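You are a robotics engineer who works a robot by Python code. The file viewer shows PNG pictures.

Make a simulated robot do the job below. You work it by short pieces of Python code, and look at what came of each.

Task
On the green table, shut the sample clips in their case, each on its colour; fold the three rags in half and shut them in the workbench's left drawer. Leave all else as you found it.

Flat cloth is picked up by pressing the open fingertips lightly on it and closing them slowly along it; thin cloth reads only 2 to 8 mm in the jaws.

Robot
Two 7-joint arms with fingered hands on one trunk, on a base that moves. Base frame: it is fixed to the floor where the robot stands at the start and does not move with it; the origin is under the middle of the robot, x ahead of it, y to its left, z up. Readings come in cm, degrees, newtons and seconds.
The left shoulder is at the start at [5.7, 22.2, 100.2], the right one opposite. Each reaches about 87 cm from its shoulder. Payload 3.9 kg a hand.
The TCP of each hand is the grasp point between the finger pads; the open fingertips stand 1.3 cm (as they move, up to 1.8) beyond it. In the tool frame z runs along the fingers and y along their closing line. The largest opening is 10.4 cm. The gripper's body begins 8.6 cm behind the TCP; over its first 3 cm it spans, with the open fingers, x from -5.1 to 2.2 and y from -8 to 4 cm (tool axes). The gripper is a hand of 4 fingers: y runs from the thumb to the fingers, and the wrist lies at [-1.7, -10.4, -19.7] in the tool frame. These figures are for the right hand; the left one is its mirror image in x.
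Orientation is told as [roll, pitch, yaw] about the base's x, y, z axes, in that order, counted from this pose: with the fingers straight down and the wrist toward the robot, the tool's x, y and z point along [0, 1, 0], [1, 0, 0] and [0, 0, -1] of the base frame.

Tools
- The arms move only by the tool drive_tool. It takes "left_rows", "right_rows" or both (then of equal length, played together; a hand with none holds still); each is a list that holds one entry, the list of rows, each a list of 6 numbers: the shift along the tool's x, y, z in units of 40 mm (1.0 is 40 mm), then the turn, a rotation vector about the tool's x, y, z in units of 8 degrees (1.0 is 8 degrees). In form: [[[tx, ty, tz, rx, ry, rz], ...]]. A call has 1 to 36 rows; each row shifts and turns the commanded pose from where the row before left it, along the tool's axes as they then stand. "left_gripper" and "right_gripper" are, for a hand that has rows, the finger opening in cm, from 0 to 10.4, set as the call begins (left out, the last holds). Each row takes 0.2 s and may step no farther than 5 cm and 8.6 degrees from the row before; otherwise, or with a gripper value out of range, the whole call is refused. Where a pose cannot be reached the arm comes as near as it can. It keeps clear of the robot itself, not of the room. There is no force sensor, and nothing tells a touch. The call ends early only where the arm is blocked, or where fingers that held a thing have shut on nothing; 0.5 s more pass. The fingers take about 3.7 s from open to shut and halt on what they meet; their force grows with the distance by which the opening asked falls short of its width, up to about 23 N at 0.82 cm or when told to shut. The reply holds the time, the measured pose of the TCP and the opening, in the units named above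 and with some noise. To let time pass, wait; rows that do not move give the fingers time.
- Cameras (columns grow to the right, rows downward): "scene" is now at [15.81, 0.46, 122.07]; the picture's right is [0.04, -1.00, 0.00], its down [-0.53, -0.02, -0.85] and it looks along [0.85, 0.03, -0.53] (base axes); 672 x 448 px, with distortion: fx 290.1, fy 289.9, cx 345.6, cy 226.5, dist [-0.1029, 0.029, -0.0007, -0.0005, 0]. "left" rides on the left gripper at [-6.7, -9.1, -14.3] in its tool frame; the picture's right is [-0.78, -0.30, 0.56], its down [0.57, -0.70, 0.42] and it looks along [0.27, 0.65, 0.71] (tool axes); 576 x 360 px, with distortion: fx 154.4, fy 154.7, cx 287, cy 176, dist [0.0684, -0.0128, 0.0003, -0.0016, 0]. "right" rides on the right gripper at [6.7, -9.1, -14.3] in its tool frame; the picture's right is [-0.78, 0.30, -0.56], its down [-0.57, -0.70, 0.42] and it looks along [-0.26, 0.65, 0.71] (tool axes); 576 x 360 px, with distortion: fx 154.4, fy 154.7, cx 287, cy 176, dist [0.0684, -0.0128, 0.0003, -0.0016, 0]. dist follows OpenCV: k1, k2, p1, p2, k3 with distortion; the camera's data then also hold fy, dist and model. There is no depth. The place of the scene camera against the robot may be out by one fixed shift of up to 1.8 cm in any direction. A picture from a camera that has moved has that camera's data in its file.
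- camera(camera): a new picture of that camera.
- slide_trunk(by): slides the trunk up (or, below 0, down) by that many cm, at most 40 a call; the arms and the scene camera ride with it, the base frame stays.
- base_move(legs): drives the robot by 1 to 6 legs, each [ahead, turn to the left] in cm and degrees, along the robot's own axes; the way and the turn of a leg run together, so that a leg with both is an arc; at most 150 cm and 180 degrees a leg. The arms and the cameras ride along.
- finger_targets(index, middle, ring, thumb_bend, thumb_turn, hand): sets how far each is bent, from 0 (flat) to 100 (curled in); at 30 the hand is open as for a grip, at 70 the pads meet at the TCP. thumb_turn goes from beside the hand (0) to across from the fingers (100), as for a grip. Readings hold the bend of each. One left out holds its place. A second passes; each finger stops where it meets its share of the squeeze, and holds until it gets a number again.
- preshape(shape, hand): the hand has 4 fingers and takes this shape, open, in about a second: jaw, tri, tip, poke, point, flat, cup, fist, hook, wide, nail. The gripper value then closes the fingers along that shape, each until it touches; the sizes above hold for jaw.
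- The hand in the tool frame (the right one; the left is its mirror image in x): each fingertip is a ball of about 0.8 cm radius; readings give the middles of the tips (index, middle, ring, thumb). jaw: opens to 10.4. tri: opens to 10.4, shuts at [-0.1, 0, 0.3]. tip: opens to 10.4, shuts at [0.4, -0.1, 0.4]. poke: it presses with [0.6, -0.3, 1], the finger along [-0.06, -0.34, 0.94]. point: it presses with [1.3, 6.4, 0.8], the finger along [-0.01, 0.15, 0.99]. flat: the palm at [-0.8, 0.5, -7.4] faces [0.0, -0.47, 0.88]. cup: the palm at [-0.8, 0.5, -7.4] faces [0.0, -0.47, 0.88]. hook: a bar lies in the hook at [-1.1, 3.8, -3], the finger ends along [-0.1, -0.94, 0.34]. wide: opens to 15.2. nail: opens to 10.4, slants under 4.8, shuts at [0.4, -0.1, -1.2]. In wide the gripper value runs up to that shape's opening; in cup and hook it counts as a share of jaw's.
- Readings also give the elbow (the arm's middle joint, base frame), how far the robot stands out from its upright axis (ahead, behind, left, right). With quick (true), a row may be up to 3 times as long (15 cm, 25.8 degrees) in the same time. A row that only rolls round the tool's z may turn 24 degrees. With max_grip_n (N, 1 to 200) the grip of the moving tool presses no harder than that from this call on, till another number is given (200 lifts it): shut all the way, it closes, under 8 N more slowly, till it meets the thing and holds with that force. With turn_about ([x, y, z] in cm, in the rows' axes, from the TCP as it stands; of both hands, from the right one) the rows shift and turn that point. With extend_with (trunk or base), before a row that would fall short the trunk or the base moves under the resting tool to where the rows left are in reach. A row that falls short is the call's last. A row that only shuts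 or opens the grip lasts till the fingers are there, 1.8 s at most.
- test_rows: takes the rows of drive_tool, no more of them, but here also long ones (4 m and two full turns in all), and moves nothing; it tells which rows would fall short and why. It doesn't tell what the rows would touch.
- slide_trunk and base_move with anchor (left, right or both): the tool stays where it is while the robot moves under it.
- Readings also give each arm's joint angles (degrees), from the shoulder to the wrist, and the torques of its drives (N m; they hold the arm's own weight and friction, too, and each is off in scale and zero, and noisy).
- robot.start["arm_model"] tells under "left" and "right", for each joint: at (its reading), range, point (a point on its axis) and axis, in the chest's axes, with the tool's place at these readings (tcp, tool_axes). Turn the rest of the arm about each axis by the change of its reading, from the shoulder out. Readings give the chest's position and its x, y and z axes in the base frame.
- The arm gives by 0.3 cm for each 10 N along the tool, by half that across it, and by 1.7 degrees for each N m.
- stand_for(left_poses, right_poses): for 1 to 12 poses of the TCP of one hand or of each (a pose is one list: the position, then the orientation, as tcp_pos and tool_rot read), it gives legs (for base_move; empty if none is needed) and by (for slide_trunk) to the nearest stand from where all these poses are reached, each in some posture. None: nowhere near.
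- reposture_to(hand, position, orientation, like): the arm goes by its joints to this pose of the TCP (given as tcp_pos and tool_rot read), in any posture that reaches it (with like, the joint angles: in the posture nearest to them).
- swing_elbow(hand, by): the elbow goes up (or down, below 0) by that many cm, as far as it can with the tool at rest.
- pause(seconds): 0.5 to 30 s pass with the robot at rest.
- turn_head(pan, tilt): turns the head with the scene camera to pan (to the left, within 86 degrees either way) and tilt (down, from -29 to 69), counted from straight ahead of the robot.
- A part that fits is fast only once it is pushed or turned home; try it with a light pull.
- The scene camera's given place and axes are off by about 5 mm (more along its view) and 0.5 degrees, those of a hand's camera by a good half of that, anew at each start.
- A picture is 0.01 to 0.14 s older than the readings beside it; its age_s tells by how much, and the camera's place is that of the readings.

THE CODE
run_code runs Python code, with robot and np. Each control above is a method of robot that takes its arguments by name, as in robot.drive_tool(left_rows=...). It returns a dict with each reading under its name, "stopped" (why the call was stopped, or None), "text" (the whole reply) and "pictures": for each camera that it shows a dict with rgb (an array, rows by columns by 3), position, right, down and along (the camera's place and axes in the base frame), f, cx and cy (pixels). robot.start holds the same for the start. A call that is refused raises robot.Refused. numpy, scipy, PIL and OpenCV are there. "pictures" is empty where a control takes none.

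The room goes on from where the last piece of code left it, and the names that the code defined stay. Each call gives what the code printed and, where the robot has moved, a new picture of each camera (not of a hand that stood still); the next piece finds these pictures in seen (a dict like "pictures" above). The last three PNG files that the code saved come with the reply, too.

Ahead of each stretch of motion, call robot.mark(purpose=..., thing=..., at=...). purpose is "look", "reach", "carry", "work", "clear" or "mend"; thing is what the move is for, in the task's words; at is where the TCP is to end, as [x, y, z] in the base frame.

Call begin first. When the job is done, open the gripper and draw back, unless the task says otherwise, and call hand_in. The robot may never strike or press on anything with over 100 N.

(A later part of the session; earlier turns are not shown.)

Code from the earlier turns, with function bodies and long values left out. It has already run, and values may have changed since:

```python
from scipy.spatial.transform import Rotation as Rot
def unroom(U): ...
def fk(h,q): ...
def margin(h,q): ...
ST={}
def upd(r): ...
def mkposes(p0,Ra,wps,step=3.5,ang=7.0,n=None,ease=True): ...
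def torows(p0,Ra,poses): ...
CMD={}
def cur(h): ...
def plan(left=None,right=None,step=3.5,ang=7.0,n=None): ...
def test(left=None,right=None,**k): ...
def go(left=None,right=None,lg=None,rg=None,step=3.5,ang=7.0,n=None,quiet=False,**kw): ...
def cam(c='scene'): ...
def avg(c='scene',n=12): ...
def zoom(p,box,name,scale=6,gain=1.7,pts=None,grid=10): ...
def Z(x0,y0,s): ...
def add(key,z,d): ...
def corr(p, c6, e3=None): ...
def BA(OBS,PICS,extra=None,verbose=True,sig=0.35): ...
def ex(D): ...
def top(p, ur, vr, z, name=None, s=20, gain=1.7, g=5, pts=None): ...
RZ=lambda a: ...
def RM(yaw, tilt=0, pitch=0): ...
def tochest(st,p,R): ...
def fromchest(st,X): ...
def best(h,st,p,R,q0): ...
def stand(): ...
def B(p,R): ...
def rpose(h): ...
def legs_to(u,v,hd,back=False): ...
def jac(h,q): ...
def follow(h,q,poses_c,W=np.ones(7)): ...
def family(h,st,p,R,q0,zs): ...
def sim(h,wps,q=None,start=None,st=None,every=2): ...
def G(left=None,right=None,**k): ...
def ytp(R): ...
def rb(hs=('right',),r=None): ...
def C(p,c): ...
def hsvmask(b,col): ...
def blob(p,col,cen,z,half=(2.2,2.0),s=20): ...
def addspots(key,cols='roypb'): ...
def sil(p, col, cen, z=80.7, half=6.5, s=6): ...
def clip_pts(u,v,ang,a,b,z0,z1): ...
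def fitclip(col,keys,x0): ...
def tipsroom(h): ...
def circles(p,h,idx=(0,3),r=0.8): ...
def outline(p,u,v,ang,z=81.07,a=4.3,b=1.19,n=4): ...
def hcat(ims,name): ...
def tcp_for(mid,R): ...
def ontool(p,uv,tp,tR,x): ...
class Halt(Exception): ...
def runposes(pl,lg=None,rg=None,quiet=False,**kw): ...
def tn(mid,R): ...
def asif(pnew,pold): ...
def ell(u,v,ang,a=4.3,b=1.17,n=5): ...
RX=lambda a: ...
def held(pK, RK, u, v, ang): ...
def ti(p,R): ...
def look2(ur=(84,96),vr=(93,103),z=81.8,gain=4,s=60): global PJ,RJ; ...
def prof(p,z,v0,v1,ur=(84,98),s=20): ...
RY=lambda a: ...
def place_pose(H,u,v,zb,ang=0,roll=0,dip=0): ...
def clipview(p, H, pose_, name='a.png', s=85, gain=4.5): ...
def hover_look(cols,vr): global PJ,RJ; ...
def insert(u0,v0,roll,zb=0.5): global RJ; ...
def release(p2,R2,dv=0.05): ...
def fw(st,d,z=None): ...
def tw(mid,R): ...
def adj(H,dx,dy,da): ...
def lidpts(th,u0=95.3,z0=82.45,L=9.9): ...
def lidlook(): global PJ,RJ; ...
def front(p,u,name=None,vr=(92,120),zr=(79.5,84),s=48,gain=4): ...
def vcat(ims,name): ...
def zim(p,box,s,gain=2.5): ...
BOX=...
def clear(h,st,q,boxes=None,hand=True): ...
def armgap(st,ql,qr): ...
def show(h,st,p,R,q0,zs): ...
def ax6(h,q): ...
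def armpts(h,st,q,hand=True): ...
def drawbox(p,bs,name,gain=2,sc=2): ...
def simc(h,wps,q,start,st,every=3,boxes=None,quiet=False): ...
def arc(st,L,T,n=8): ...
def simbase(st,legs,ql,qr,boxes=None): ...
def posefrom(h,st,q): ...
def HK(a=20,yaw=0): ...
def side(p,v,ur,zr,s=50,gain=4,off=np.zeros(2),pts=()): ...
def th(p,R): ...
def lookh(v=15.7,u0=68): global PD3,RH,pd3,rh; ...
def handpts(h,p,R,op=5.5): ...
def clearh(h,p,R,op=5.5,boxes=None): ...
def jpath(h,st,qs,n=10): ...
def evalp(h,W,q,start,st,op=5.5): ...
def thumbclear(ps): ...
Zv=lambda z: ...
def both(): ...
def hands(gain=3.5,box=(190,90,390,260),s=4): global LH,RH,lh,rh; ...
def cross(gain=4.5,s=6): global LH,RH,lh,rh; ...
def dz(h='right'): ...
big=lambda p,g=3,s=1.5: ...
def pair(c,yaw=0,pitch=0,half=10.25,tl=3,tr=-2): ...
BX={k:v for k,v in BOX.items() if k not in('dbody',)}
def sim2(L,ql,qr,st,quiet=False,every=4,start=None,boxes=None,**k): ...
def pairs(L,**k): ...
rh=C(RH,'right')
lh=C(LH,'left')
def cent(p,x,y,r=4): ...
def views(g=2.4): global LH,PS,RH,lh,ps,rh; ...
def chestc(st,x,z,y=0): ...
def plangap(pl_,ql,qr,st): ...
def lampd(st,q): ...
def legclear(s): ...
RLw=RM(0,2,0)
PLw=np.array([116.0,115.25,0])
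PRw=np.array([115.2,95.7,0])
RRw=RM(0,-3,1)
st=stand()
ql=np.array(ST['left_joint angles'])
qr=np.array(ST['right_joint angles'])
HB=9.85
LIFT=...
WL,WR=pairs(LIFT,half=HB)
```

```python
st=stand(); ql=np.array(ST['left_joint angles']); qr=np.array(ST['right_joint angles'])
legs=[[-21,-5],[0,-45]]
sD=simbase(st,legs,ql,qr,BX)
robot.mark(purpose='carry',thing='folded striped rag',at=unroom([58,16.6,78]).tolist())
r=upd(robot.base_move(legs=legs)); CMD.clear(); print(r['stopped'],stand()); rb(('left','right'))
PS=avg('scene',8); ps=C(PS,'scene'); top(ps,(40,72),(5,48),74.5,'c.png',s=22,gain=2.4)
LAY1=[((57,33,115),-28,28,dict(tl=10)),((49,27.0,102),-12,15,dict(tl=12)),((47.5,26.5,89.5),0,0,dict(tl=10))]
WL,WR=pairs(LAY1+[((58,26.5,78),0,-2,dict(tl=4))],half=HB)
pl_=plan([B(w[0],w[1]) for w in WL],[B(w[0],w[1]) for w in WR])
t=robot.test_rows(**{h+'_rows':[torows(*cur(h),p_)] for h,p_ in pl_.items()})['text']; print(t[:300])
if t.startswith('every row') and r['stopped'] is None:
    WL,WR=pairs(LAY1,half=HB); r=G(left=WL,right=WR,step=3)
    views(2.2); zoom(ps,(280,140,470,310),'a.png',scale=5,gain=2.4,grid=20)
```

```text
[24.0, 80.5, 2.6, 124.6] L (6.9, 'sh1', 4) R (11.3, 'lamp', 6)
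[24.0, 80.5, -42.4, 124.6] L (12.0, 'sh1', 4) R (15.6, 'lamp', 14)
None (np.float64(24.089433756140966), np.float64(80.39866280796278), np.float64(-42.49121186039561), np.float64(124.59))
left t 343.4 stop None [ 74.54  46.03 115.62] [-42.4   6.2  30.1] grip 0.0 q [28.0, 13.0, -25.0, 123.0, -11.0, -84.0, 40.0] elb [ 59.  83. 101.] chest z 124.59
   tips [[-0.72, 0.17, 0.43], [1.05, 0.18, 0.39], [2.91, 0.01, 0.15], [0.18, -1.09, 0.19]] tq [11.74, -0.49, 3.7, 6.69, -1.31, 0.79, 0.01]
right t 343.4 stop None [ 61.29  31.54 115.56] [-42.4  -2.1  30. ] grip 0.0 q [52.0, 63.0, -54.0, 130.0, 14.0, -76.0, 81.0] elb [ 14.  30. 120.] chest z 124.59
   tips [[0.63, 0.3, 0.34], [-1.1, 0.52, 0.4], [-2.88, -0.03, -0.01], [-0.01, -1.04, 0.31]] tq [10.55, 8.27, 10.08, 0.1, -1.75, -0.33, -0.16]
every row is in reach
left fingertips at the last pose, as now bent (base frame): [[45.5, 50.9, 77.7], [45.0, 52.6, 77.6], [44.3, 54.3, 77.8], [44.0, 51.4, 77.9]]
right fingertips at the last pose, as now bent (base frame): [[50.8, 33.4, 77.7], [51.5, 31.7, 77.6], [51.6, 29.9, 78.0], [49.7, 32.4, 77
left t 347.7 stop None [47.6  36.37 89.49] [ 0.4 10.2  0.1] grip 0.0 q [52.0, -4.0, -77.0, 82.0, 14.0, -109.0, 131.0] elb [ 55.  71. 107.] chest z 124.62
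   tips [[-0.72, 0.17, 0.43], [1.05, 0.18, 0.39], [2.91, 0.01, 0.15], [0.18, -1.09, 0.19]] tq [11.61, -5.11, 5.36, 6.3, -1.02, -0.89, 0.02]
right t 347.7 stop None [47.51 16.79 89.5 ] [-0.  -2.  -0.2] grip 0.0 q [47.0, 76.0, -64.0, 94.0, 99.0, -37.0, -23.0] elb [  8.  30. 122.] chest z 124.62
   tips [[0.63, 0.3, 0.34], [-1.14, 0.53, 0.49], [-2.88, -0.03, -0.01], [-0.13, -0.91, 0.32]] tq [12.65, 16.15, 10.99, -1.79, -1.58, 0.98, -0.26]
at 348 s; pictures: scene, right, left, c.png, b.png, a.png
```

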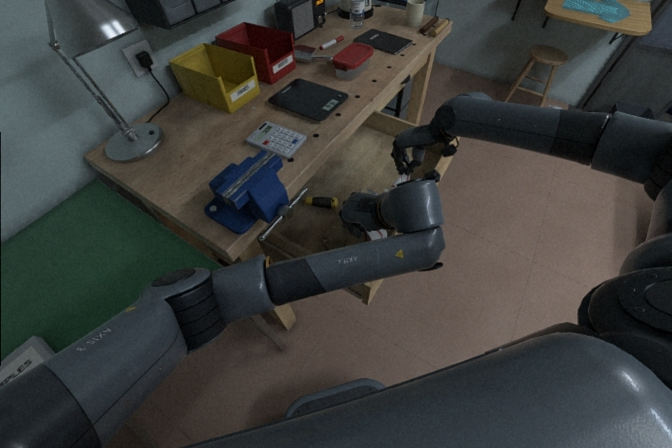

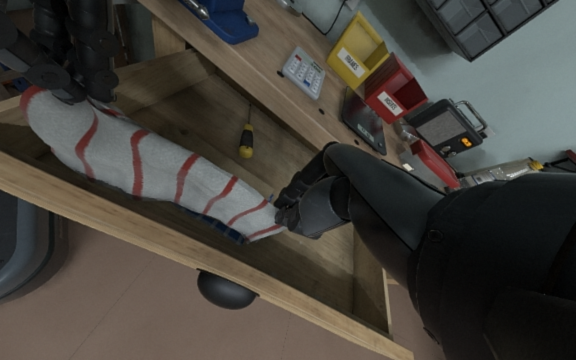

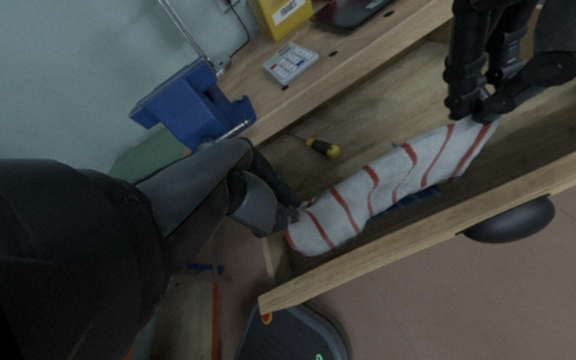

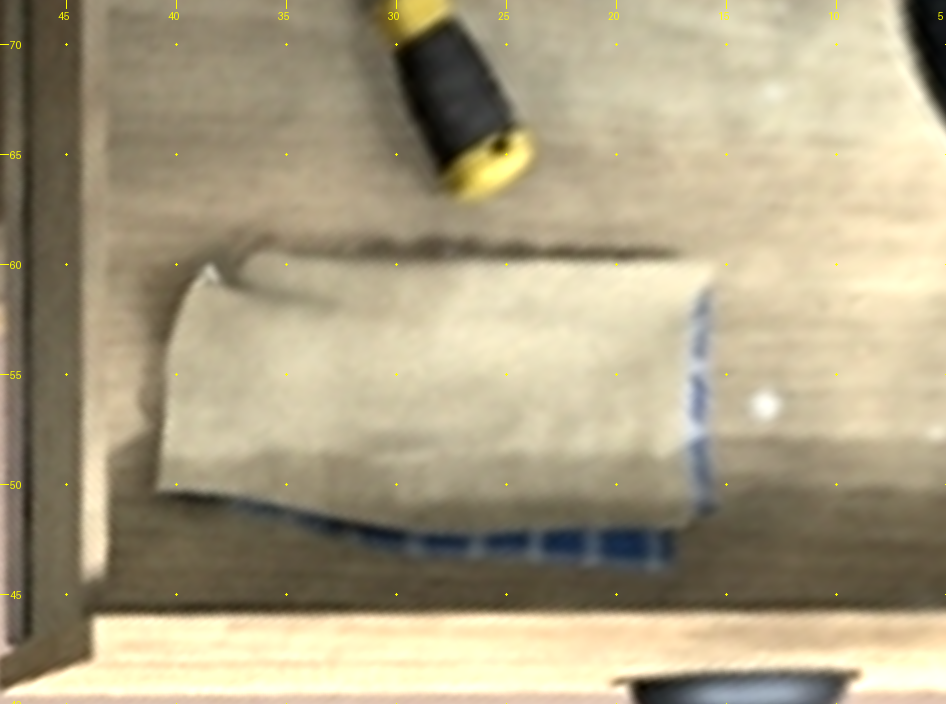

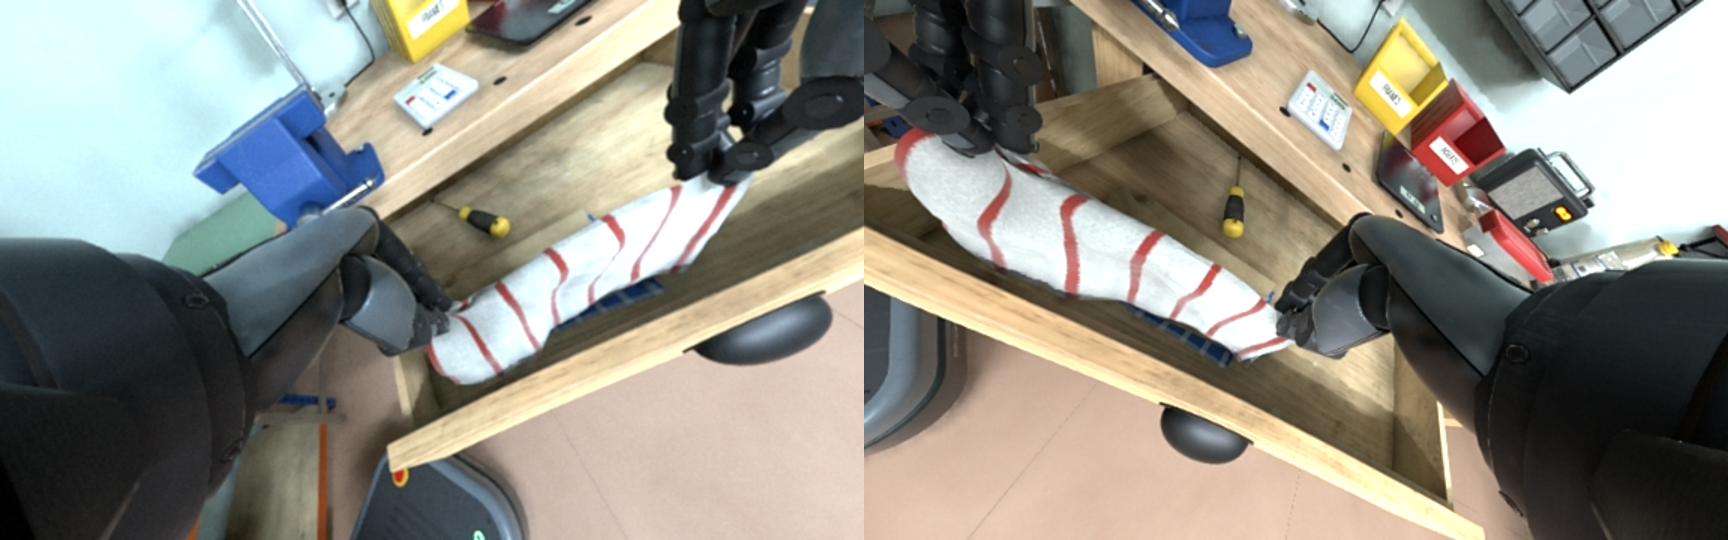

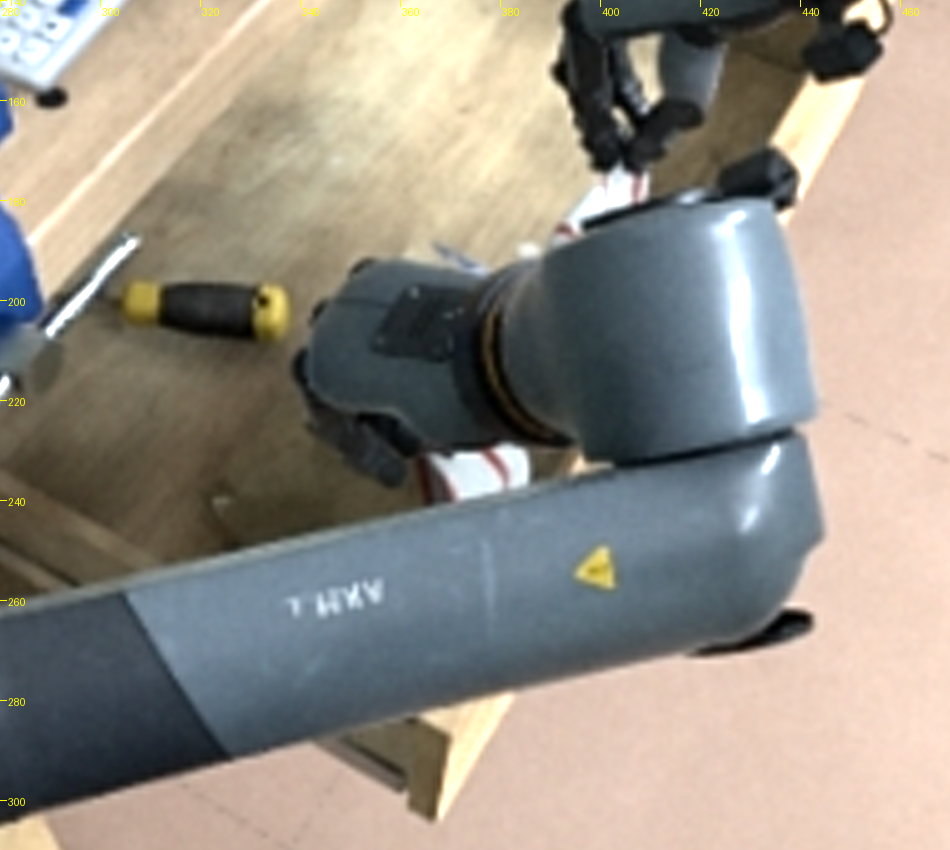

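```python
VC=26.4
LAY2=[((46.6,VC,86.2),0,0,dict(tl=9,step=1.2)),((49.0,VC,83.9),0,0,dict(tl=8,step=1.0)),((52.7,VC,81.1),0,0,dict(tl=6,step=1.2)),((57.8,VC,78.1),0,0,dict(tl=4,step=1.2))]
WL,WR=pairs(LAY2,half=HB)
try: r=G(left=WL,right=WR)
except Halt as e: print('halt',e)
both(); views(2.2)
hcat([top(x,(40,66),(8,46),75.3,'a.png',s=21,gain=2.2) for x in (lh,rh)],'a.png')
```

```text
left t 352.5 stop None [57.93 36.23 78.11] [0.1 4.3 0.1] grip 0.0 q [59.0, 1.0, -91.0, 64.0, 30.0, -87.0, 132.0] elb [ 58.  71. 109.] chest z 124.63
   tips [[-0.72, 0.17, 0.43], [1.05, 0.18, 0.39], [2.91, 0.01, 0.15], [0.18, -1.09, 0.19]] tq [12.52, -1.41, 4.67, 3.86, -0.85, -0.98, -0.08]
right t 352.5 stop None [57.82 16.75 78.06] [ 0.1 -2.1 -0.1] grip 0.0 q [51.0, 44.0, -65.0, 58.0, 97.0, -36.0, -34.0] elb [ 21.  33. 113.] chest z 124.63
   tips [[0.63, 0.3, 0.34], [-1.14, 0.53, 0.49], [-2.88, -0.03, -0.01], [-0.13, -0.91, 0.32]] tq [15.95, 13.93, 8.67, -1.38, -1.57, 1.07, -0.33]
left [[58.11, 35.48, 77.74], [58.11, 37.25, 77.64], [57.94, 39.12, 77.74], [56.84, 36.39, 77.91]] [ 0.13 -0.02  0.01]
right [[58.12, 17.39, 77.74], [58.35, 15.63, 77.53], [57.8, 13.87, 77.96], [56.91, 16.63, 77.74]] [ 0.02  0.2  -0.04]
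at 352 s; pictures: scene, right, left, b.png, a.png
```

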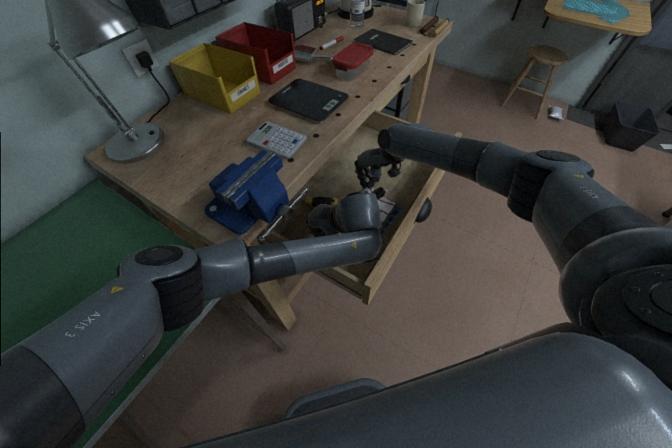

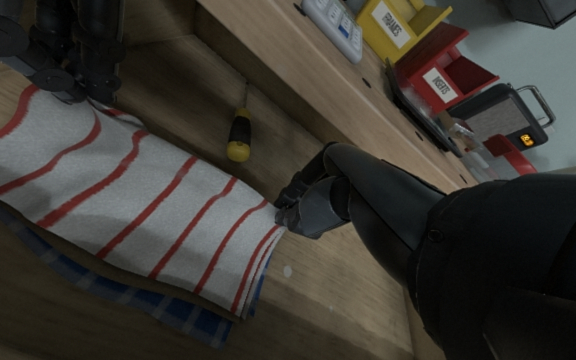

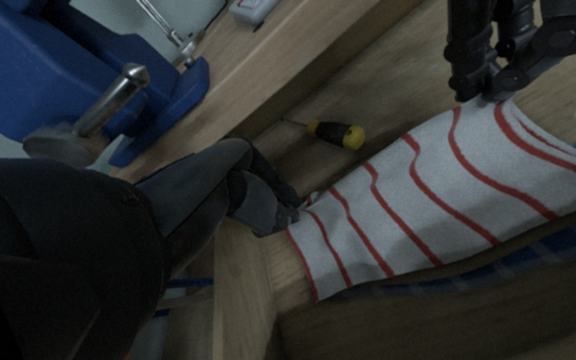

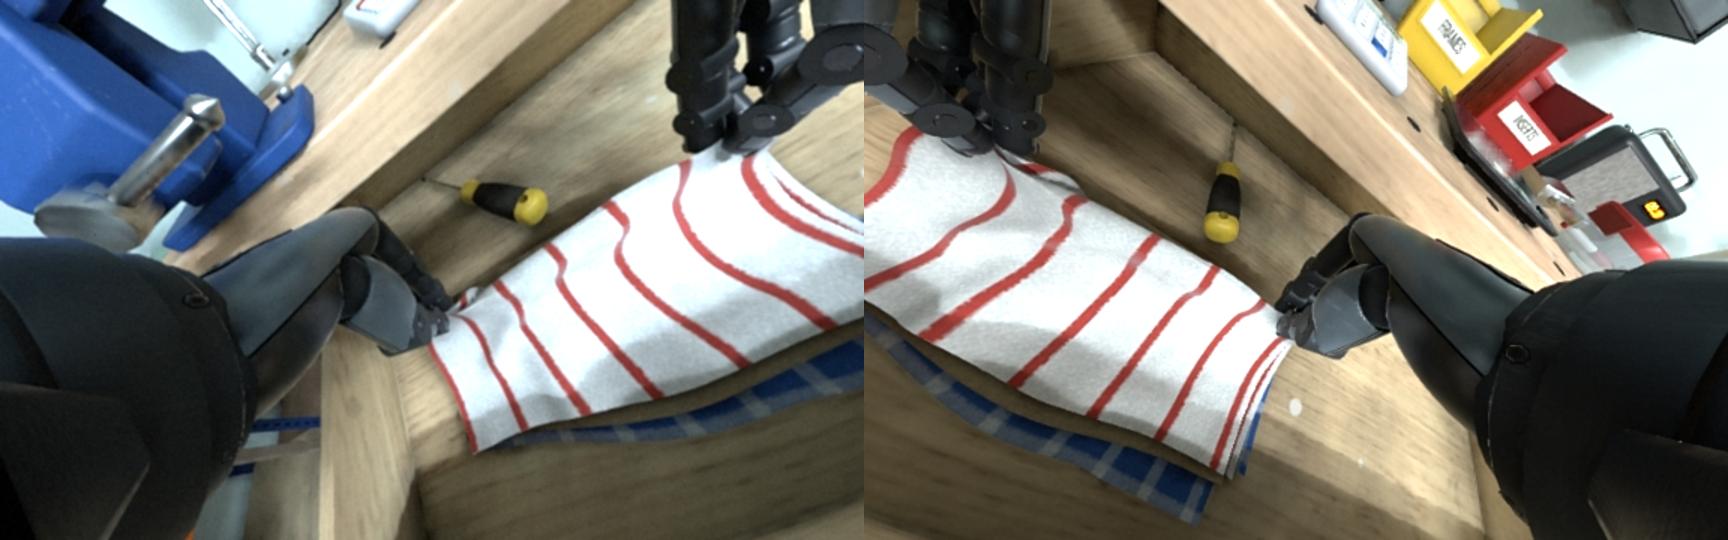

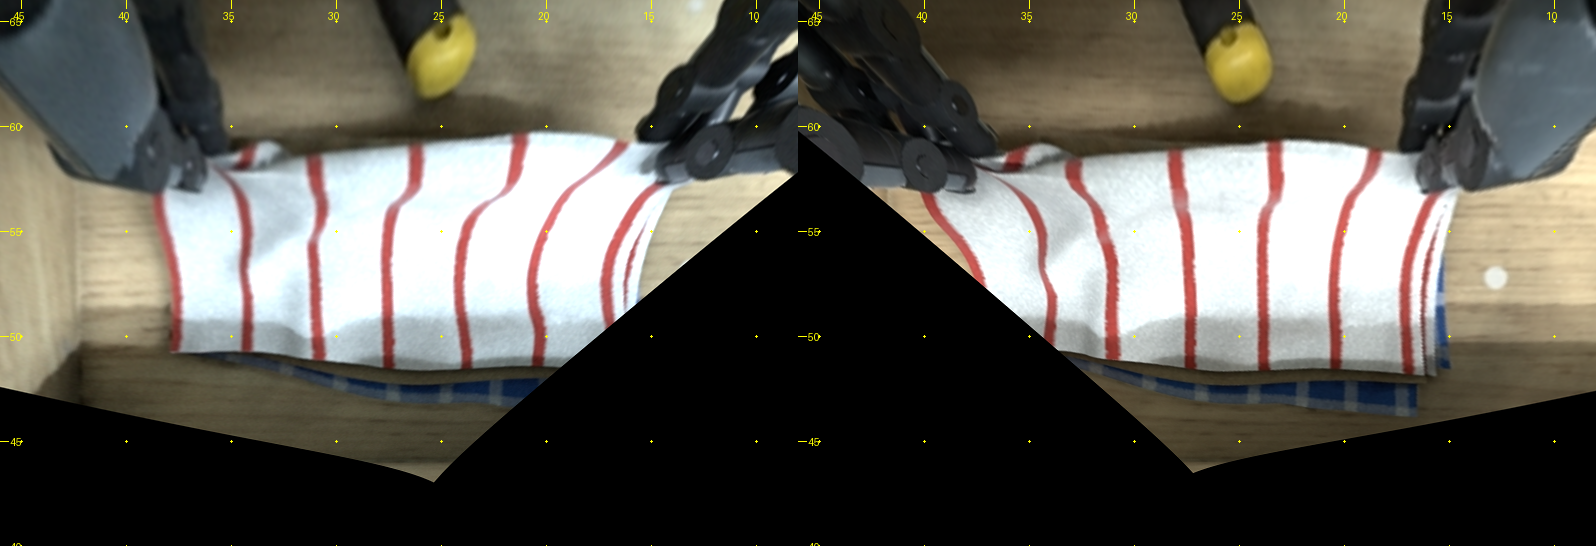

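```python
WL,WR=pairs([((58.3,VC,76.8),0,-1,dict(tl=4,step=0.7))],half=HB)
r=G(left=WL,right=WR)
robot.mark(purpose='clear',thing='folded striped rag',at=unroom([54,16,83]).tolist())
WL,WR=pairs([((58.3,VC,76.8),0,-1,dict(tl=4))],half=HB)
r=G(left=WL,right=WR,lg=4.2,rg=4.2,n=6)
both(); views(2.2)
hcat([top(x,(40,66),(8,46),74.5,'a.png',s=21,gain=2.0) for x in (lh,rh)],'a.png')
```

```text
left t 353.4 stop None [58.46 36.19 76.86] [ 0.2  4.3 -0.7] grip 0.0 q [58.0, 1.0, -91.0, 61.0, 30.0, -84.0, 132.0] elb [ 58.  71. 109.] chest z 124.63
   tips [[-0.72, 0.17, 0.43], [1.05, 0.18, 0.39], [2.91, 0.01, 0.15], [0.18, -1.09, 0.19]] tq [12.33, -1.77, 4.55, 3.79, -0.84, -0.91, -0.05]
right t 353.4 stop None [58.31 16.81 76.77] [ 0.3 -1.9 -0.9] grip 0.0 q [51.0, 40.0, -65.0, 53.0, 98.0, -37.0, -36.0] elb [ 23.  34. 112.] chest z 124.63
   tips [[0.63, 0.3, 0.34], [-1.14, 0.53, 0.49], [-2.88, -0.03, -0.01], [-0.13, -0.91, 0.32]] tq [15.54, 12.81, 7.86, -1.03, -1.45, 1.09, -0.31]
left t 355.6 stop None [58.37 36.28 76.82] [-0.1  4.1 -0.8] grip 4.21 q [58.0, 1.0, -91.0, 61.0, 30.0, -84.0, 131.0] elb [ 58.  71. 109.] chest z 124.63
   tips [[-0.96, 2.91, 0.36], [1.18, 2.86, 0.24], [3.19, 2.98, -0.02], [-0.02, -2.97, 0.24]] tq [14.47, -2.63, 5.34, 3.49, -1.42, -0.37, 0.15]
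right t 355.6 stop None [58.24 16.59 76.82] [ 0.1 -1.8 -0.8] grip 4.16 q [51.0, 40.0, -65.0, 53.0, 98.0, -37.0, -36.0] elb [ 23.  33. 112.] chest z 124.63
   tips [[0.95, 2.96, 0.41], [-1.07, 2.88, 0.42], [-3.23, 2.91, 0.06], [0.04, -2.92, 0.28]] tq [15.22, 10.48, 7.26, 0.55, -0.6, 0.39, -0.18]
left [[61.27, 35.28, 76.49], [61.23, 37.43, 76.46], [61.35, 39.45, 76.57], [55.39, 36.25, 76.62]] [0.07 0.03 0.02]
right [[61.2, 17.56, 76.4], [61.12, 15.54, 76.33], [61.16, 13.37, 76.62], [55.32, 16.64, 76.58]] [-0.06  0.04  0.02]
at 356 s; pictures: scene, right, left, b.png, a.png
```

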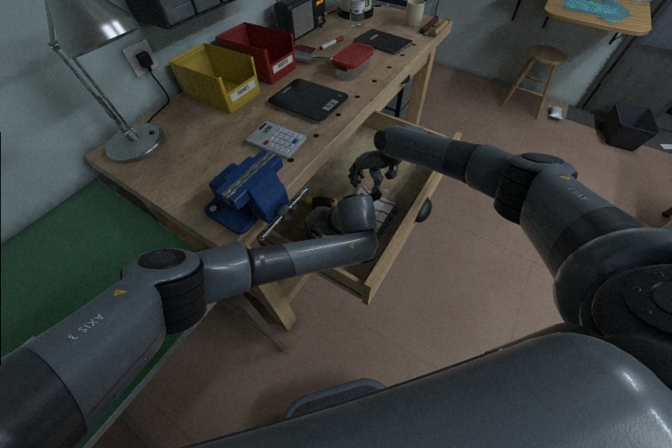

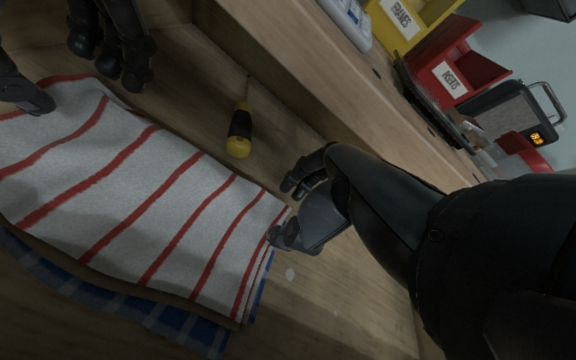

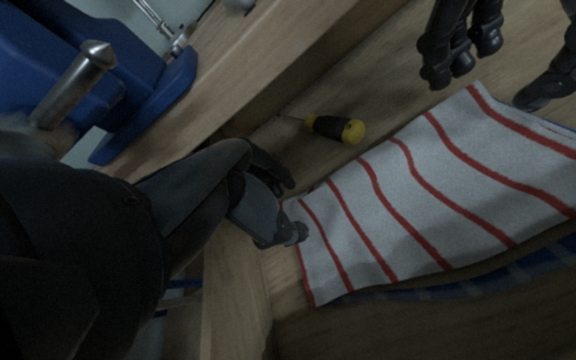

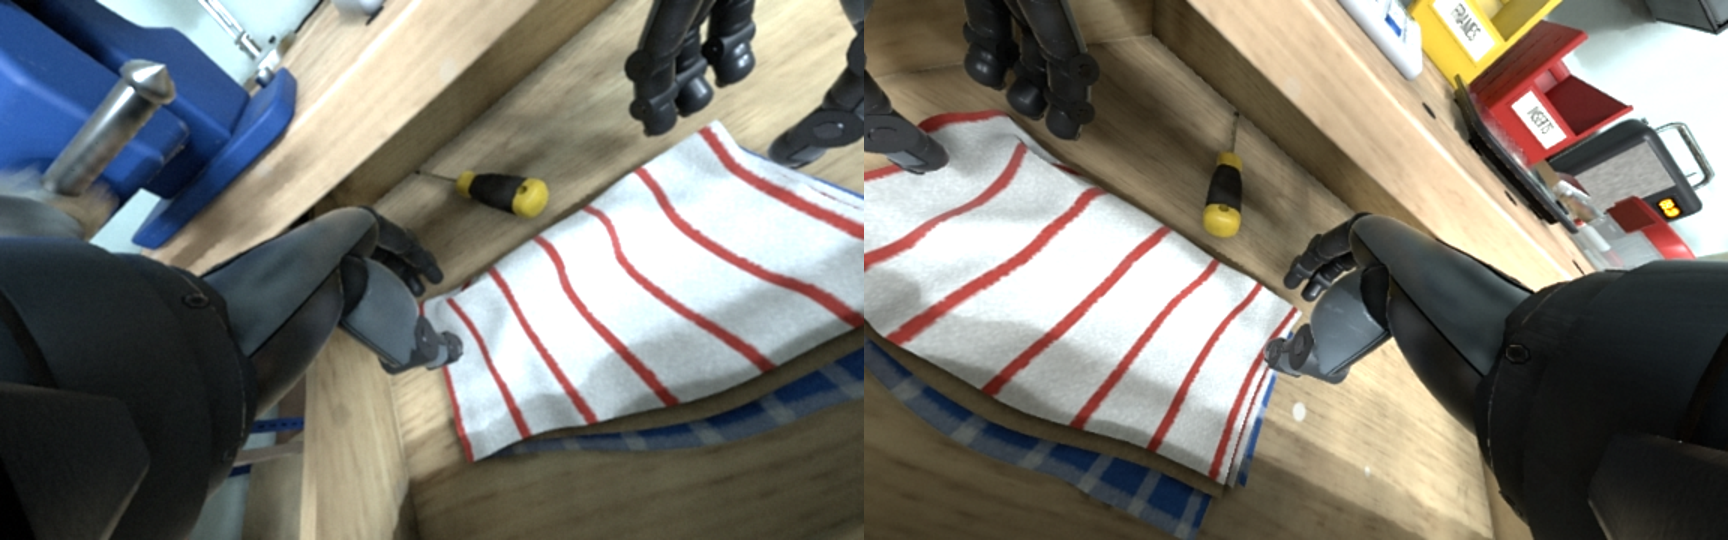

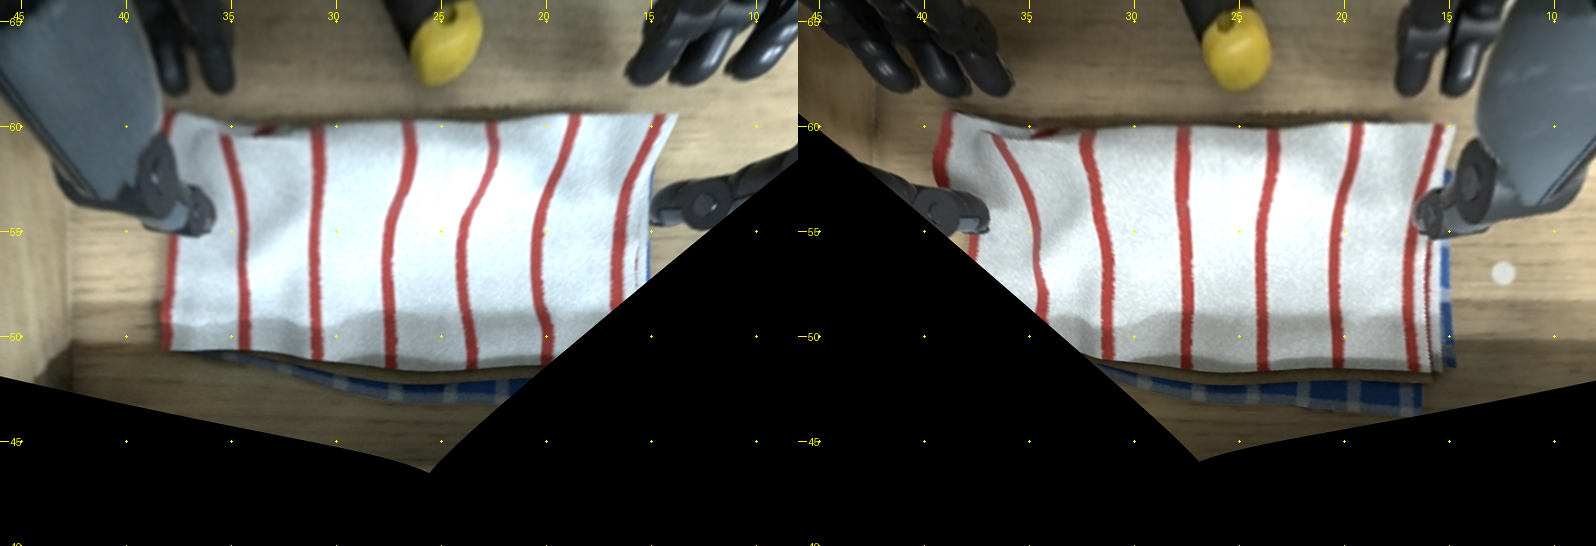

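```python
import inspect
print(stand()); print(rpose('left')); print(rpose('right'))
print(BOX)
print(BX)
```

```text
(np.float64(24.114337416434868), np.float64(80.41207204746269), np.float64(-42.498863821586255), np.float64(124.63))
(array([58.37, 36.28, 76.82]), array([[ 0.  ,  1.  , -0.01],
       [ 1.  , -0.  , -0.07],
       [-0.07, -0.01, -1.  ]]))
(array([58.24, 16.59, 76.82]), array([[-0.  ,  1.  , -0.01],
       [ 1.  ,  0.  ,  0.03],
       [ 0.03, -0.01, -1.  ]]))
{'table': ((69.3, 131.3), (60, 121), (77.5, 80.15)), 'bench': ((69, 132), (-85, 58), (82.8, 88.3)), 'vise': ((65, 82), (37, 52.5), (88, 100.5)), 'lamp': ((95, 110), (37.5, 52.5), (119.7, 133)), 'post': ((78, 84), (122.3, 128), (0, 200)), 'sh1': ((-5, 82), (122.3, 170), (89, 94.5)), 'sh2': ((-5, 82), (122.3, 170), (132, 137.5)), 'sh0': ((-5, 82), (122.3, 170), (47, 53)), 'wall': ((132, 140), (-200, 200), (0, 250)), 'bleg': ((72, 80), (46, 56), (0, 83)), 'tleg1': ((70, 74), (60, 64), (0, 78)), 'tleg2': ((70, 74), (116, 120), (0, 78)), 'front': ((74, 120), (-80, 46), (72, 83)), 'vbar': ((60.5, 65), (37, 54), (89, 96)), 'dfront': ((40.2, 42.1), (-15, 47.3), (70.8, 82.7)), 'dbody': ((42, 75), (-14, 46), (71, 81)), 'cup': ((37.5, 40.2), (10.5, 21), (75, 79.5)), 'case': ((84.2, 95.4), (94.8, 117.5), (80, 82.6))}
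{'table': ((69.3, 131.3), (60, 121), (77.5, 80.15)), 'bench': ((69, 132), (-85, 58), (82.8, 88.3)), 'vise': ((65, 82), (37, 52.5), (88, 100.5)), 'lamp': ((95, 110), (37.5, 52.5), (119.7, 133)), 'post': ((78, 84), (122.3, 128), (0, 200)), 'sh1': ((-5, 82), (122.3, 170), (89, 94.5)), 'sh2': ((-5, 82), (122.3, 170), (132, 137.5)), 'sh0': ((-5, 82), (122.3, 170), (47, 53)), 'wall': ((132, 140), (-200, 200), (0, 250)), 'bleg': ((72, 80), (46, 56), (0, 83)), 'tleg1': ((70, 74), (60, 64), (0, 78)), 'tleg2': ((70, 74), (116, 120), (0, 78)), 'front': ((74, 120), (-80, 46), (72, 83)), 'vbar': ((60.5, 65), (37, 54), (89, 96)), 'dfront': ((40.2, 42.1), (-15, 47.3), (70.8, 82.7)), 'cup': ((37.5, 40.2), (10.5, 21), (75, 79.5)), 'case': ((84.2, 95.4), (94.8, 117.5), (80, 82.6)), 'dleft': ((42, 75), (44.2, 46), (71, 81)), 'dright': ((42, 75), (-14, -12), (71, 81))}
at 356 s; pictures: none, as the robot has not moved
```

```python
views(2.0)
from PIL import Image
im=np.clip(PS['rgb'].astype(float) if isinstance(PS,dict) else PS,0,255)
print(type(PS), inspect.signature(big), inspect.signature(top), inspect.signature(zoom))
print(ST.keys())
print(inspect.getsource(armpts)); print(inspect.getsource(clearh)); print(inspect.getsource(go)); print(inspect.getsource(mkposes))
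hcat([big(PS,1.6)],'a.png')
```

```text
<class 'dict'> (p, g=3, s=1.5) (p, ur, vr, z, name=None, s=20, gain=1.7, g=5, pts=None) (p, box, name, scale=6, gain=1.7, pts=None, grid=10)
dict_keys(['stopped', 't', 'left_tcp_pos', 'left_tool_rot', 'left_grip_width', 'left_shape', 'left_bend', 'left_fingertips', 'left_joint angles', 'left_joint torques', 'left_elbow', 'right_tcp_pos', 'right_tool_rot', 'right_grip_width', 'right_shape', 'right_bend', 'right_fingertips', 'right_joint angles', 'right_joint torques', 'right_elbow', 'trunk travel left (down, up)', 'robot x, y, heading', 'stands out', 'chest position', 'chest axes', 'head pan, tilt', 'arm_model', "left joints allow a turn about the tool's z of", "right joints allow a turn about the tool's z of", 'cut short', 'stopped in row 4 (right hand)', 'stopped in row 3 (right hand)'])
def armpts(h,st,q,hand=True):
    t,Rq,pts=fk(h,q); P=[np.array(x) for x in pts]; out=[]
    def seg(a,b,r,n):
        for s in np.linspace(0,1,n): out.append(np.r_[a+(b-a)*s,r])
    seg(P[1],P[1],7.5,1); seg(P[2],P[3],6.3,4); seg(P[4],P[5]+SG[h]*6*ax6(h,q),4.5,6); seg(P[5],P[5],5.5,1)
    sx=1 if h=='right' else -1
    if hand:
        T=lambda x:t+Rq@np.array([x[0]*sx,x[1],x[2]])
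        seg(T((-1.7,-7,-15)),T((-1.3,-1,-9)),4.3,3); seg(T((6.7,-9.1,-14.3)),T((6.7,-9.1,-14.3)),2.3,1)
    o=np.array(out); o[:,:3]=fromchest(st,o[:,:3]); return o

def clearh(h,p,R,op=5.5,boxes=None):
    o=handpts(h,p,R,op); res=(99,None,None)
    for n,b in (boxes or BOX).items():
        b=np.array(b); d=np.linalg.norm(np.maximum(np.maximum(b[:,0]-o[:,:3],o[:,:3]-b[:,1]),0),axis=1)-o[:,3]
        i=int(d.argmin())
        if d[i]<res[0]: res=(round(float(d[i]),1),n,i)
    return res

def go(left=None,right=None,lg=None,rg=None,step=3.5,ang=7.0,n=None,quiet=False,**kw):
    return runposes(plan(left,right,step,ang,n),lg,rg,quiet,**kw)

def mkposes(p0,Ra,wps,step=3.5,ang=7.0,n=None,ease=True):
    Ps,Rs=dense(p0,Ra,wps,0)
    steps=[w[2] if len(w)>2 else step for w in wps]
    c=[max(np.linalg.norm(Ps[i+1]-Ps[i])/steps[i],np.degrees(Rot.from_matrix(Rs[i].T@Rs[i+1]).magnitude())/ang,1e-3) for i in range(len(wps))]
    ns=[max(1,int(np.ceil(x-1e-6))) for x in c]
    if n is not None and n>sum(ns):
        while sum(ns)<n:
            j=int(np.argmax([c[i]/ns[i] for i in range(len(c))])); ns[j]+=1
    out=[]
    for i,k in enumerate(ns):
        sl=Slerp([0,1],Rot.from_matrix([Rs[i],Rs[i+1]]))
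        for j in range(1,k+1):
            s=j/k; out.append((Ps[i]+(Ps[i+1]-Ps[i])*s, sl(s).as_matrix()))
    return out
at 356 s; pictures: b.png, a.png
```

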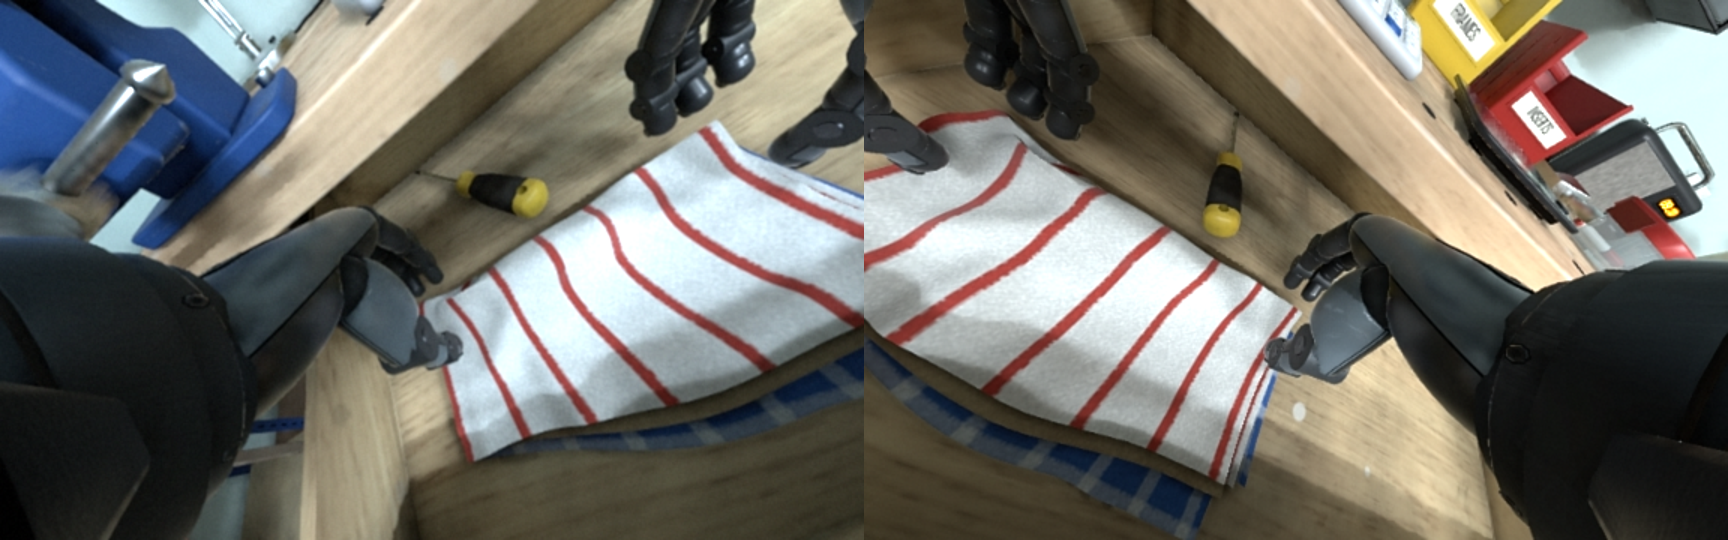

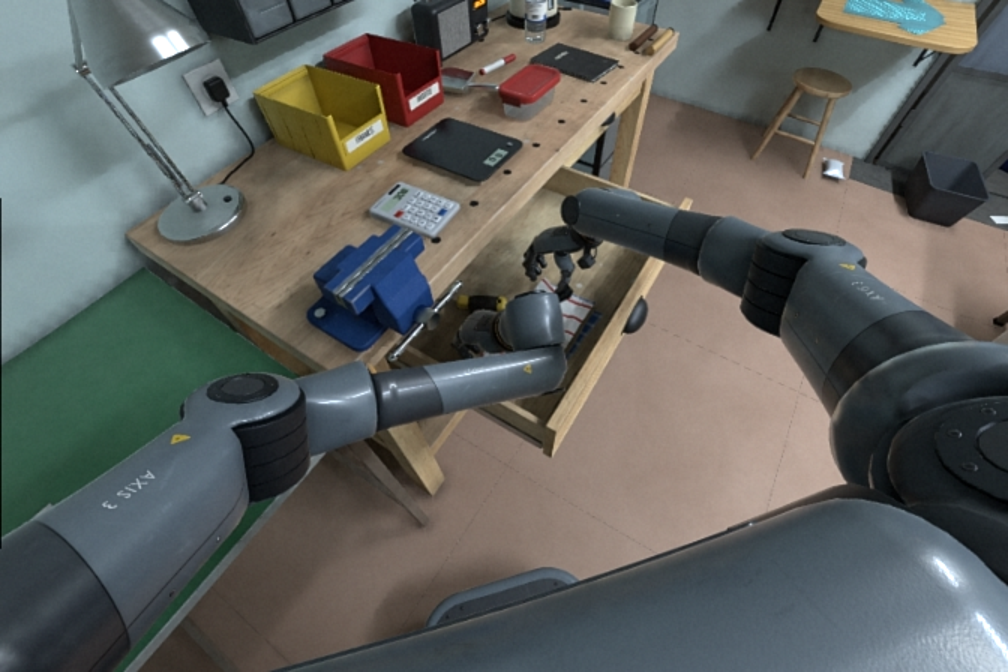

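```python
st=stand(); ql=np.array(ST['left_joint angles']); qr=np.array(ST['right_joint angles'])
print('shoulder',fromchest(st,np.array(fk('right',qr)[2]))[:2])
def RP(az,dn,ro): return RM(az,0,90-dn)@Rot.from_euler('z',ro,degrees=True).as_matrix()
print(RP(0,0,90).round(2)); print(RP(0,0,-90).round(2))
BE={k:v for k,v in BX.items() if k not in('dfront','cup','dleft','dright','front')}
res=[]
import itertools,time
t0=time.time()
for dzc in (0,-8):
  s2=st[:3]+(st[3]+dzc,)
  for v,az,dn,ro in itertools.product((25,31),(0,-15,-30),(15,25,35),(0,45,-45,90,-90)):
    R=RP(az,dn,ro); p=np.array([74.2,v,75.])
    ch=clearh('right',p,R,op=0.5,boxes=BE)
    if ch[0]<1.2: continue
    q,e,el=best('right',s2,p,R,qr)
    if e>0.2: continue
    q0,e0,el0=best('right',s2,np.array([35,v,75.]),R,q)
    res.append((dzc,v,az,dn,ro,ch,clear('right',s2,q,BE),round(margin('right',q)),round(margin('right',q0)),round(e0,1),q.round(0),q0.round(0)))
for r in res: print(r)
print(time.time()-t0)
```

```text
shoulder [[ 18.88  64.36 124.64]
 [ 15.52  58.32 125.38]]
[[ 0.  0.  1.]
 [ 0. -1.  0.]
 [ 1.  0. -0.]]
[[-0.  0.  1.]
 [ 0.  1.  0.]
 [-1.  0. -0.]]
(0, 25, 0, 25, 90, (2.2, 'bench', 8), (-1.0, 'vbar', 10), 29, 38, np.float64(0.0), array([ 37.,   6., -32.,  37., 113.,  20.,  -3.]), array([-28.,  27., -10.,  97.,  47.,   5.,  50.]))
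(0, 25, -15, 25, 90, (2.2, 'bench', 6), (-2.7, 'vbar', 10), 18, 20, np.float64(0.0), array([ 42.,  -5., -19.,  25., 101.,  33.,   2.]), array([-28.,  -3.,   3.,  97.,  16.,   0.,  60.]))
(0, 31, 0, 15, 90, (3.7, 'bench', 8), (1.5, 'vbar', 15), 27, 44, np.float64(0.0), array([ 34.,   4., -48.,  40., 100.,  33.,  24.]), array([ -9.,  60., -56., 100.,  93.,  50.,  40.]))
(0, 31, 0, 25, 90, (2.2, 'bench', 8), (-1.0, 'vbar', 10), 31, 36, np.float64(0.0), array([ 30.,   8., -38.,  51., 124.,  28., -13.]), array([-12.,  63., -50., 108., 108.,  42.,  21.]))
(0, 31, -15, 15, 90, (3.6, 'bench', 6), (-0.2, 'vbar', 9), 13, 11, np.float64(0.0), array([ 40., -10., -32.,  21.,  92.,  45.,  25.]), array([-33., -12.,   5.,  87., -21.,  23.,  93.]))
(0, 31, -15, 25, 90, (2.2, 'bench', 6), (-2.9, 'vbar', 10), 21, 34, np.float64(0.0), array([ 32.,  -2., -33.,  44., 116.,  43.,  -8.]), array([-19.,  53., -40., 110., 117.,  49.,   7.]))
(-8, 25, 0, 15, 90, (3.7, 'bench', 8), (2.4, 'vbar', 10), 39, 32, np.float64(0.0), array([ 31.,  16., -36.,  61., 125.,  25.,  -8.]), array([-16.,  70., -40., 112., 101.,  40.,  37.]))
(-8, 25, 0, 25, 90, (2.2, 'bench', 8), (0.9, 'vise', 15), 12, 26, np.float64(0.0), array([ 33.,  20., -37.,  64., 152.,  28., -34.]), array([ -4.,  82., -51., 118., 122.,  43.,  24.]))
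(-8, 25, -15, 15, 45, (2.5, 'bench', 8), (3.6, 'bench', 14), 23, 47, np.float64(0.0), array([ 44.,   2., -61.,  25.,  88.,  56.,  14.]), array([-16.,  55., -42.,  97.,  70.,  60.,  16.]))
(-8, 25, -15, 15, 90, (3.6, 'bench', 6), (0.4, 'vbar', 10), 29, 28, np.float64(0.0), array([ 30.,   6., -30.,  58., 118.,  39.,  -9.]), array([-17.,  64., -37., 116., 118.,  51.,  20.]))
(-8, 25, -15, 25, 90, (2.2, 'bench', 6), (-1.7, 'vbar', 10), 27, 24, np.float64(0.0), array([ 28.,   4., -20.,  63., 132.,  39., -36.]), array([-17.,  69., -34., 120., 135.,  49.,   4.]))
(-8, 25, -30, 15, 90, (3.5, 'bench', 6), (-1.6, 'bench', 15), 21, 27, np.float64(0.0), array([ 38.,  -2., -30.,  44., 115.,  56.,  -1.]), array([-24.,  46., -26., 117., 120.,  55.,   4.]))
(-8, 25, -30, 25, 90, (2.2, 'bench', 8), (-2.9, 'vbar', 10), 21, 23, np.float64(0.0), array([ 35.,  -2., -23.,  52., 123.,  56., -21.]), array([-26.,  46., -19., 121., 136.,  53., -15.]))
(-8, 31, 0, 15, 45, (2.5, 'bench', 8), (3.8, 'bench', 14), 35, 46, np.float64(0.0), array([ 34.,  12., -60.,  46.,  74.,  48.,  16.]), array([-11.,  63., -56.,  98.,  63.,  66.,  24.]))
(-8, 31, 0, 15, 90, (3.7, 'bench', 8), (1.5, 'vbar', 15), 37, 25, np.float64(0.0), array([ 25.,  15., -38.,  70., 127.,  31., -13.]), array([-12.,  74., -52., 119., 105.,  51.,  32.]))
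(-8, 31, 0, 25, 90, (2.2, 'bench', 8), (-1.0, 'vise', 15), 16, 19, np.float64(0.0), array([ 27.,  17., -37.,  73., 148.,  35., -37.]), array([ -9.,  80., -52., 125., 122.,  49.,  17.]))
(-8, 31, -15, 15, 45, (2.5, 'bench', 8), (3.6, 'bench', 14), 30, 40, np.float64(0.0), array([ 33.,   7., -55.,  48.,  87.,  55.,  -2.]), array([-17.,  57., -49., 104.,  73.,  66.,   9.]))
(-8, 31, -15, 15, 90, (3.6, 'bench', 6), (0.5, 'vise', 15), 27, 22, np.float64(0.0), array([ 25.,   4., -34.,  66., 118.,  46., -11.]), array([-20.,  63., -43., 122., 114.,  58.,  17.]))
(-8, 31, -15, 25, 90, (2.2, 'bench', 6), (-1.9, 'vbar', 10), 26, 17, np.float64(0.0), array([ 23.,   3., -27.,  70., 130.,  46., -34.]), array([-19.,  68., -40., 127., 131.,  57.,   3.]))
(-8, 31, -30, 15, 0, (1.7, 'bench', 8), (2.9, 'bench', 14), 27, 41, np.float64(0.0), array([ 39.,   4., -68.,  33.,  78.,  65., -25.]), array([-15.,  55., -52.,  96.,  57.,  74., -23.]))
(-8, 31, -30, 15, 45, (2.2, 'bench', 8), (2.3, 'bleg', 15), 19, 37, np.float64(0.0), array([ 39.,  -4., -53.,  33.,  95.,  68.,  -8.]), array([-20.,  49., -46., 107.,  81.,  71.,  -6.]))
(-8, 31, -30, 15, 90, (3.5, 'bench', 6), (-1.6, 'bench', 15), 20, 22, np.float64(0.0), array([ 34.,  -3., -37.,  52., 117.,  64.,  -3.]), array([-24.,  49., -37., 122., 117.,  66.,   6.]))
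(-8, 31, -30, 25, 90, (2.2, 'bench', 8), (-3.0, 'vise', 10), 20, 17, np.float64(0.0), array([ 32.,  -3., -31.,  59., 124.,  64., -20.]), array([-28.,  47., -28., 127., 129.,  62., -11.]))
4.184524774551392
at 356 s; pictures: none, as the robot has not moved
```

```python
res=[]
for dzc in (0,):
  s2=st[:3]+(st[3]+dzc,)
  for v,az,dn,ro in itertools.product((26,29,32,35),(-5,5,12),(10,15,20),(55,70,85)):
    R=RP(az,dn,ro); p=np.array([74.2,v,75.5])
    ch=clearh('right',p,R,op=0.5,boxes=BE)
    if ch[0]<1.5: continue
    q,e,el=best('right',s2,p,R,qr)
    if e>0.2: continue
    c=clear('right',s2,q,BE)
    if c[0]<2.3: continue
    q0,e0,el0=best('right',s2,np.array([35,v,75.5]),R,q)
    res.append((dzc,v,az,dn,ro,ch,c,round(margin('right',q)),round(margin('right',q0)),round(e0,1),q.round(0),q0.round(0),el.round(0)))
for r in res: print(r)
```

```text
(0, 32, -5, 20, 70, (2.0, 'bench', 8), (2.5, 'bench', 14), 24, 45, np.float64(0.0), array([ 36.,   1., -54.,  34.,  94.,  43.,  16.]), array([-10.,  57., -58.,  99.,  87.,  58.,  23.]), array([ 30.,  50., 102.]))
(0, 32, 5, 10, 85, (3.7, 'bench', 8), (2.8, 'vbar', 15), 19, 1, np.float64(9.5), array([ 41.,  -1., -67.,  21.,  91.,  42.,  51.]), array([  14.,   11., -146.,    3.,  135.,   87.,   93.]), array([ 32.,  50., 103.]))
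(0, 32, 5, 20, 70, (1.8, 'bench', 8), (2.5, 'bench', 14), 28, 48, np.float64(0.0), array([ 37.,   5., -60.,  35.,  86.,  38.,  28.]), array([ -1.,  63., -70.,  96.,  82.,  60.,  33.]), array([ 29.,  48., 102.]))
(0, 32, 12, 20, 70, (1.6, 'bench', 8), (2.5, 'bench', 14), 25, 52, np.float64(0.0), array([ 41.,   5., -73.,  27.,  83.,  39.,  44.]), array([  3.,  64., -74.,  92.,  75.,  59.,  40.]), array([ 31.,  48., 103.]))
(0, 35, -5, 10, 85, (3.9, 'bench', 8), (2.9, 'vise', 15), 19, 45, np.float64(0.0), array([ 36.,  -4., -55.,  30.,  95.,  48.,  33.]), array([-10.,  55., -62.,  99.,  89.,  63.,  37.]), array([ 32.,  52., 102.]))
(0, 35, -5, 15, 70, (2.7, 'bench', 8), (3.2, 'bench', 14), 16, 13, np.float64(0.0), array([ 39.,  -7., -61.,  21.,  91.,  51.,  28.]), array([-31., -10.,  11.,  77., -36.,  48.,  90.]), array([ 33.,  53., 103.]))
(0, 35, -5, 20, 70, (2.0, 'bench', 8), (2.5, 'bench', 14), 25, 42, np.float64(0.0), array([ 32.,   2., -54.,  42.,  96.,  45.,   9.]), array([-11.,  57., -59., 102.,  86.,  60.,  20.]), array([ 29.,  50., 101.]))
(0, 35, 5, 10, 85, (3.7, 'bench', 8), (2.9, 'vbar', 15), 26, 47, np.float64(0.0), array([ 34.,   3., -59.,  36.,  90.,  41.,  39.]), array([ -5.,  59., -67.,  97.,  82.,  60.,  45.]), array([ 29.,  49., 101.]))
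(0, 35, 5, 15, 70, (2.5, 'bench', 8), (3.3, 'bench', 14), 21, 30, np.float64(0.0), array([ 39.,  -2., -70.,  24.,  88.,  48.,  38.]), array([  27.,   59., -110.,   94.,   98.,   85.,   34.]), array([ 32.,  51., 103.]))
(0, 35, 5, 20, 70, (1.8, 'bench', 8), (2.5, 'bench', 14), 30, 45, np.float64(0.0), array([ 32.,   7., -57.,  44.,  88.,  38.,  19.]), array([ -5.,  61., -68.,  99.,  81.,  60.,  29.]), array([ 28.,  48., 101.]))
(0, 35, 12, 10, 85, (3.5, 'bench', 8), (3.0, 'vbar', 15), 28, 50, np.float64(0.0), array([ 36.,   5., -65.,  34.,  84.,  39.,  50.]), array([ -2.,  61., -72.,  94.,  76.,  59.,  52.]), array([ 29.,  48., 102.]))
(0, 35, 12, 20, 70, (1.6, 'bench', 8), (2.5, 'bench', 14), 31, 49, np.float64(0.0), array([ 34.,   8., -62.,  41.,  81.,  35.,  31.]), array([ -5.,  62., -67.,  95.,  71.,  56.,  37.]), array([ 28.,  47., 101.]))
at 356 s; pictures: none, as the robot has not moved
```

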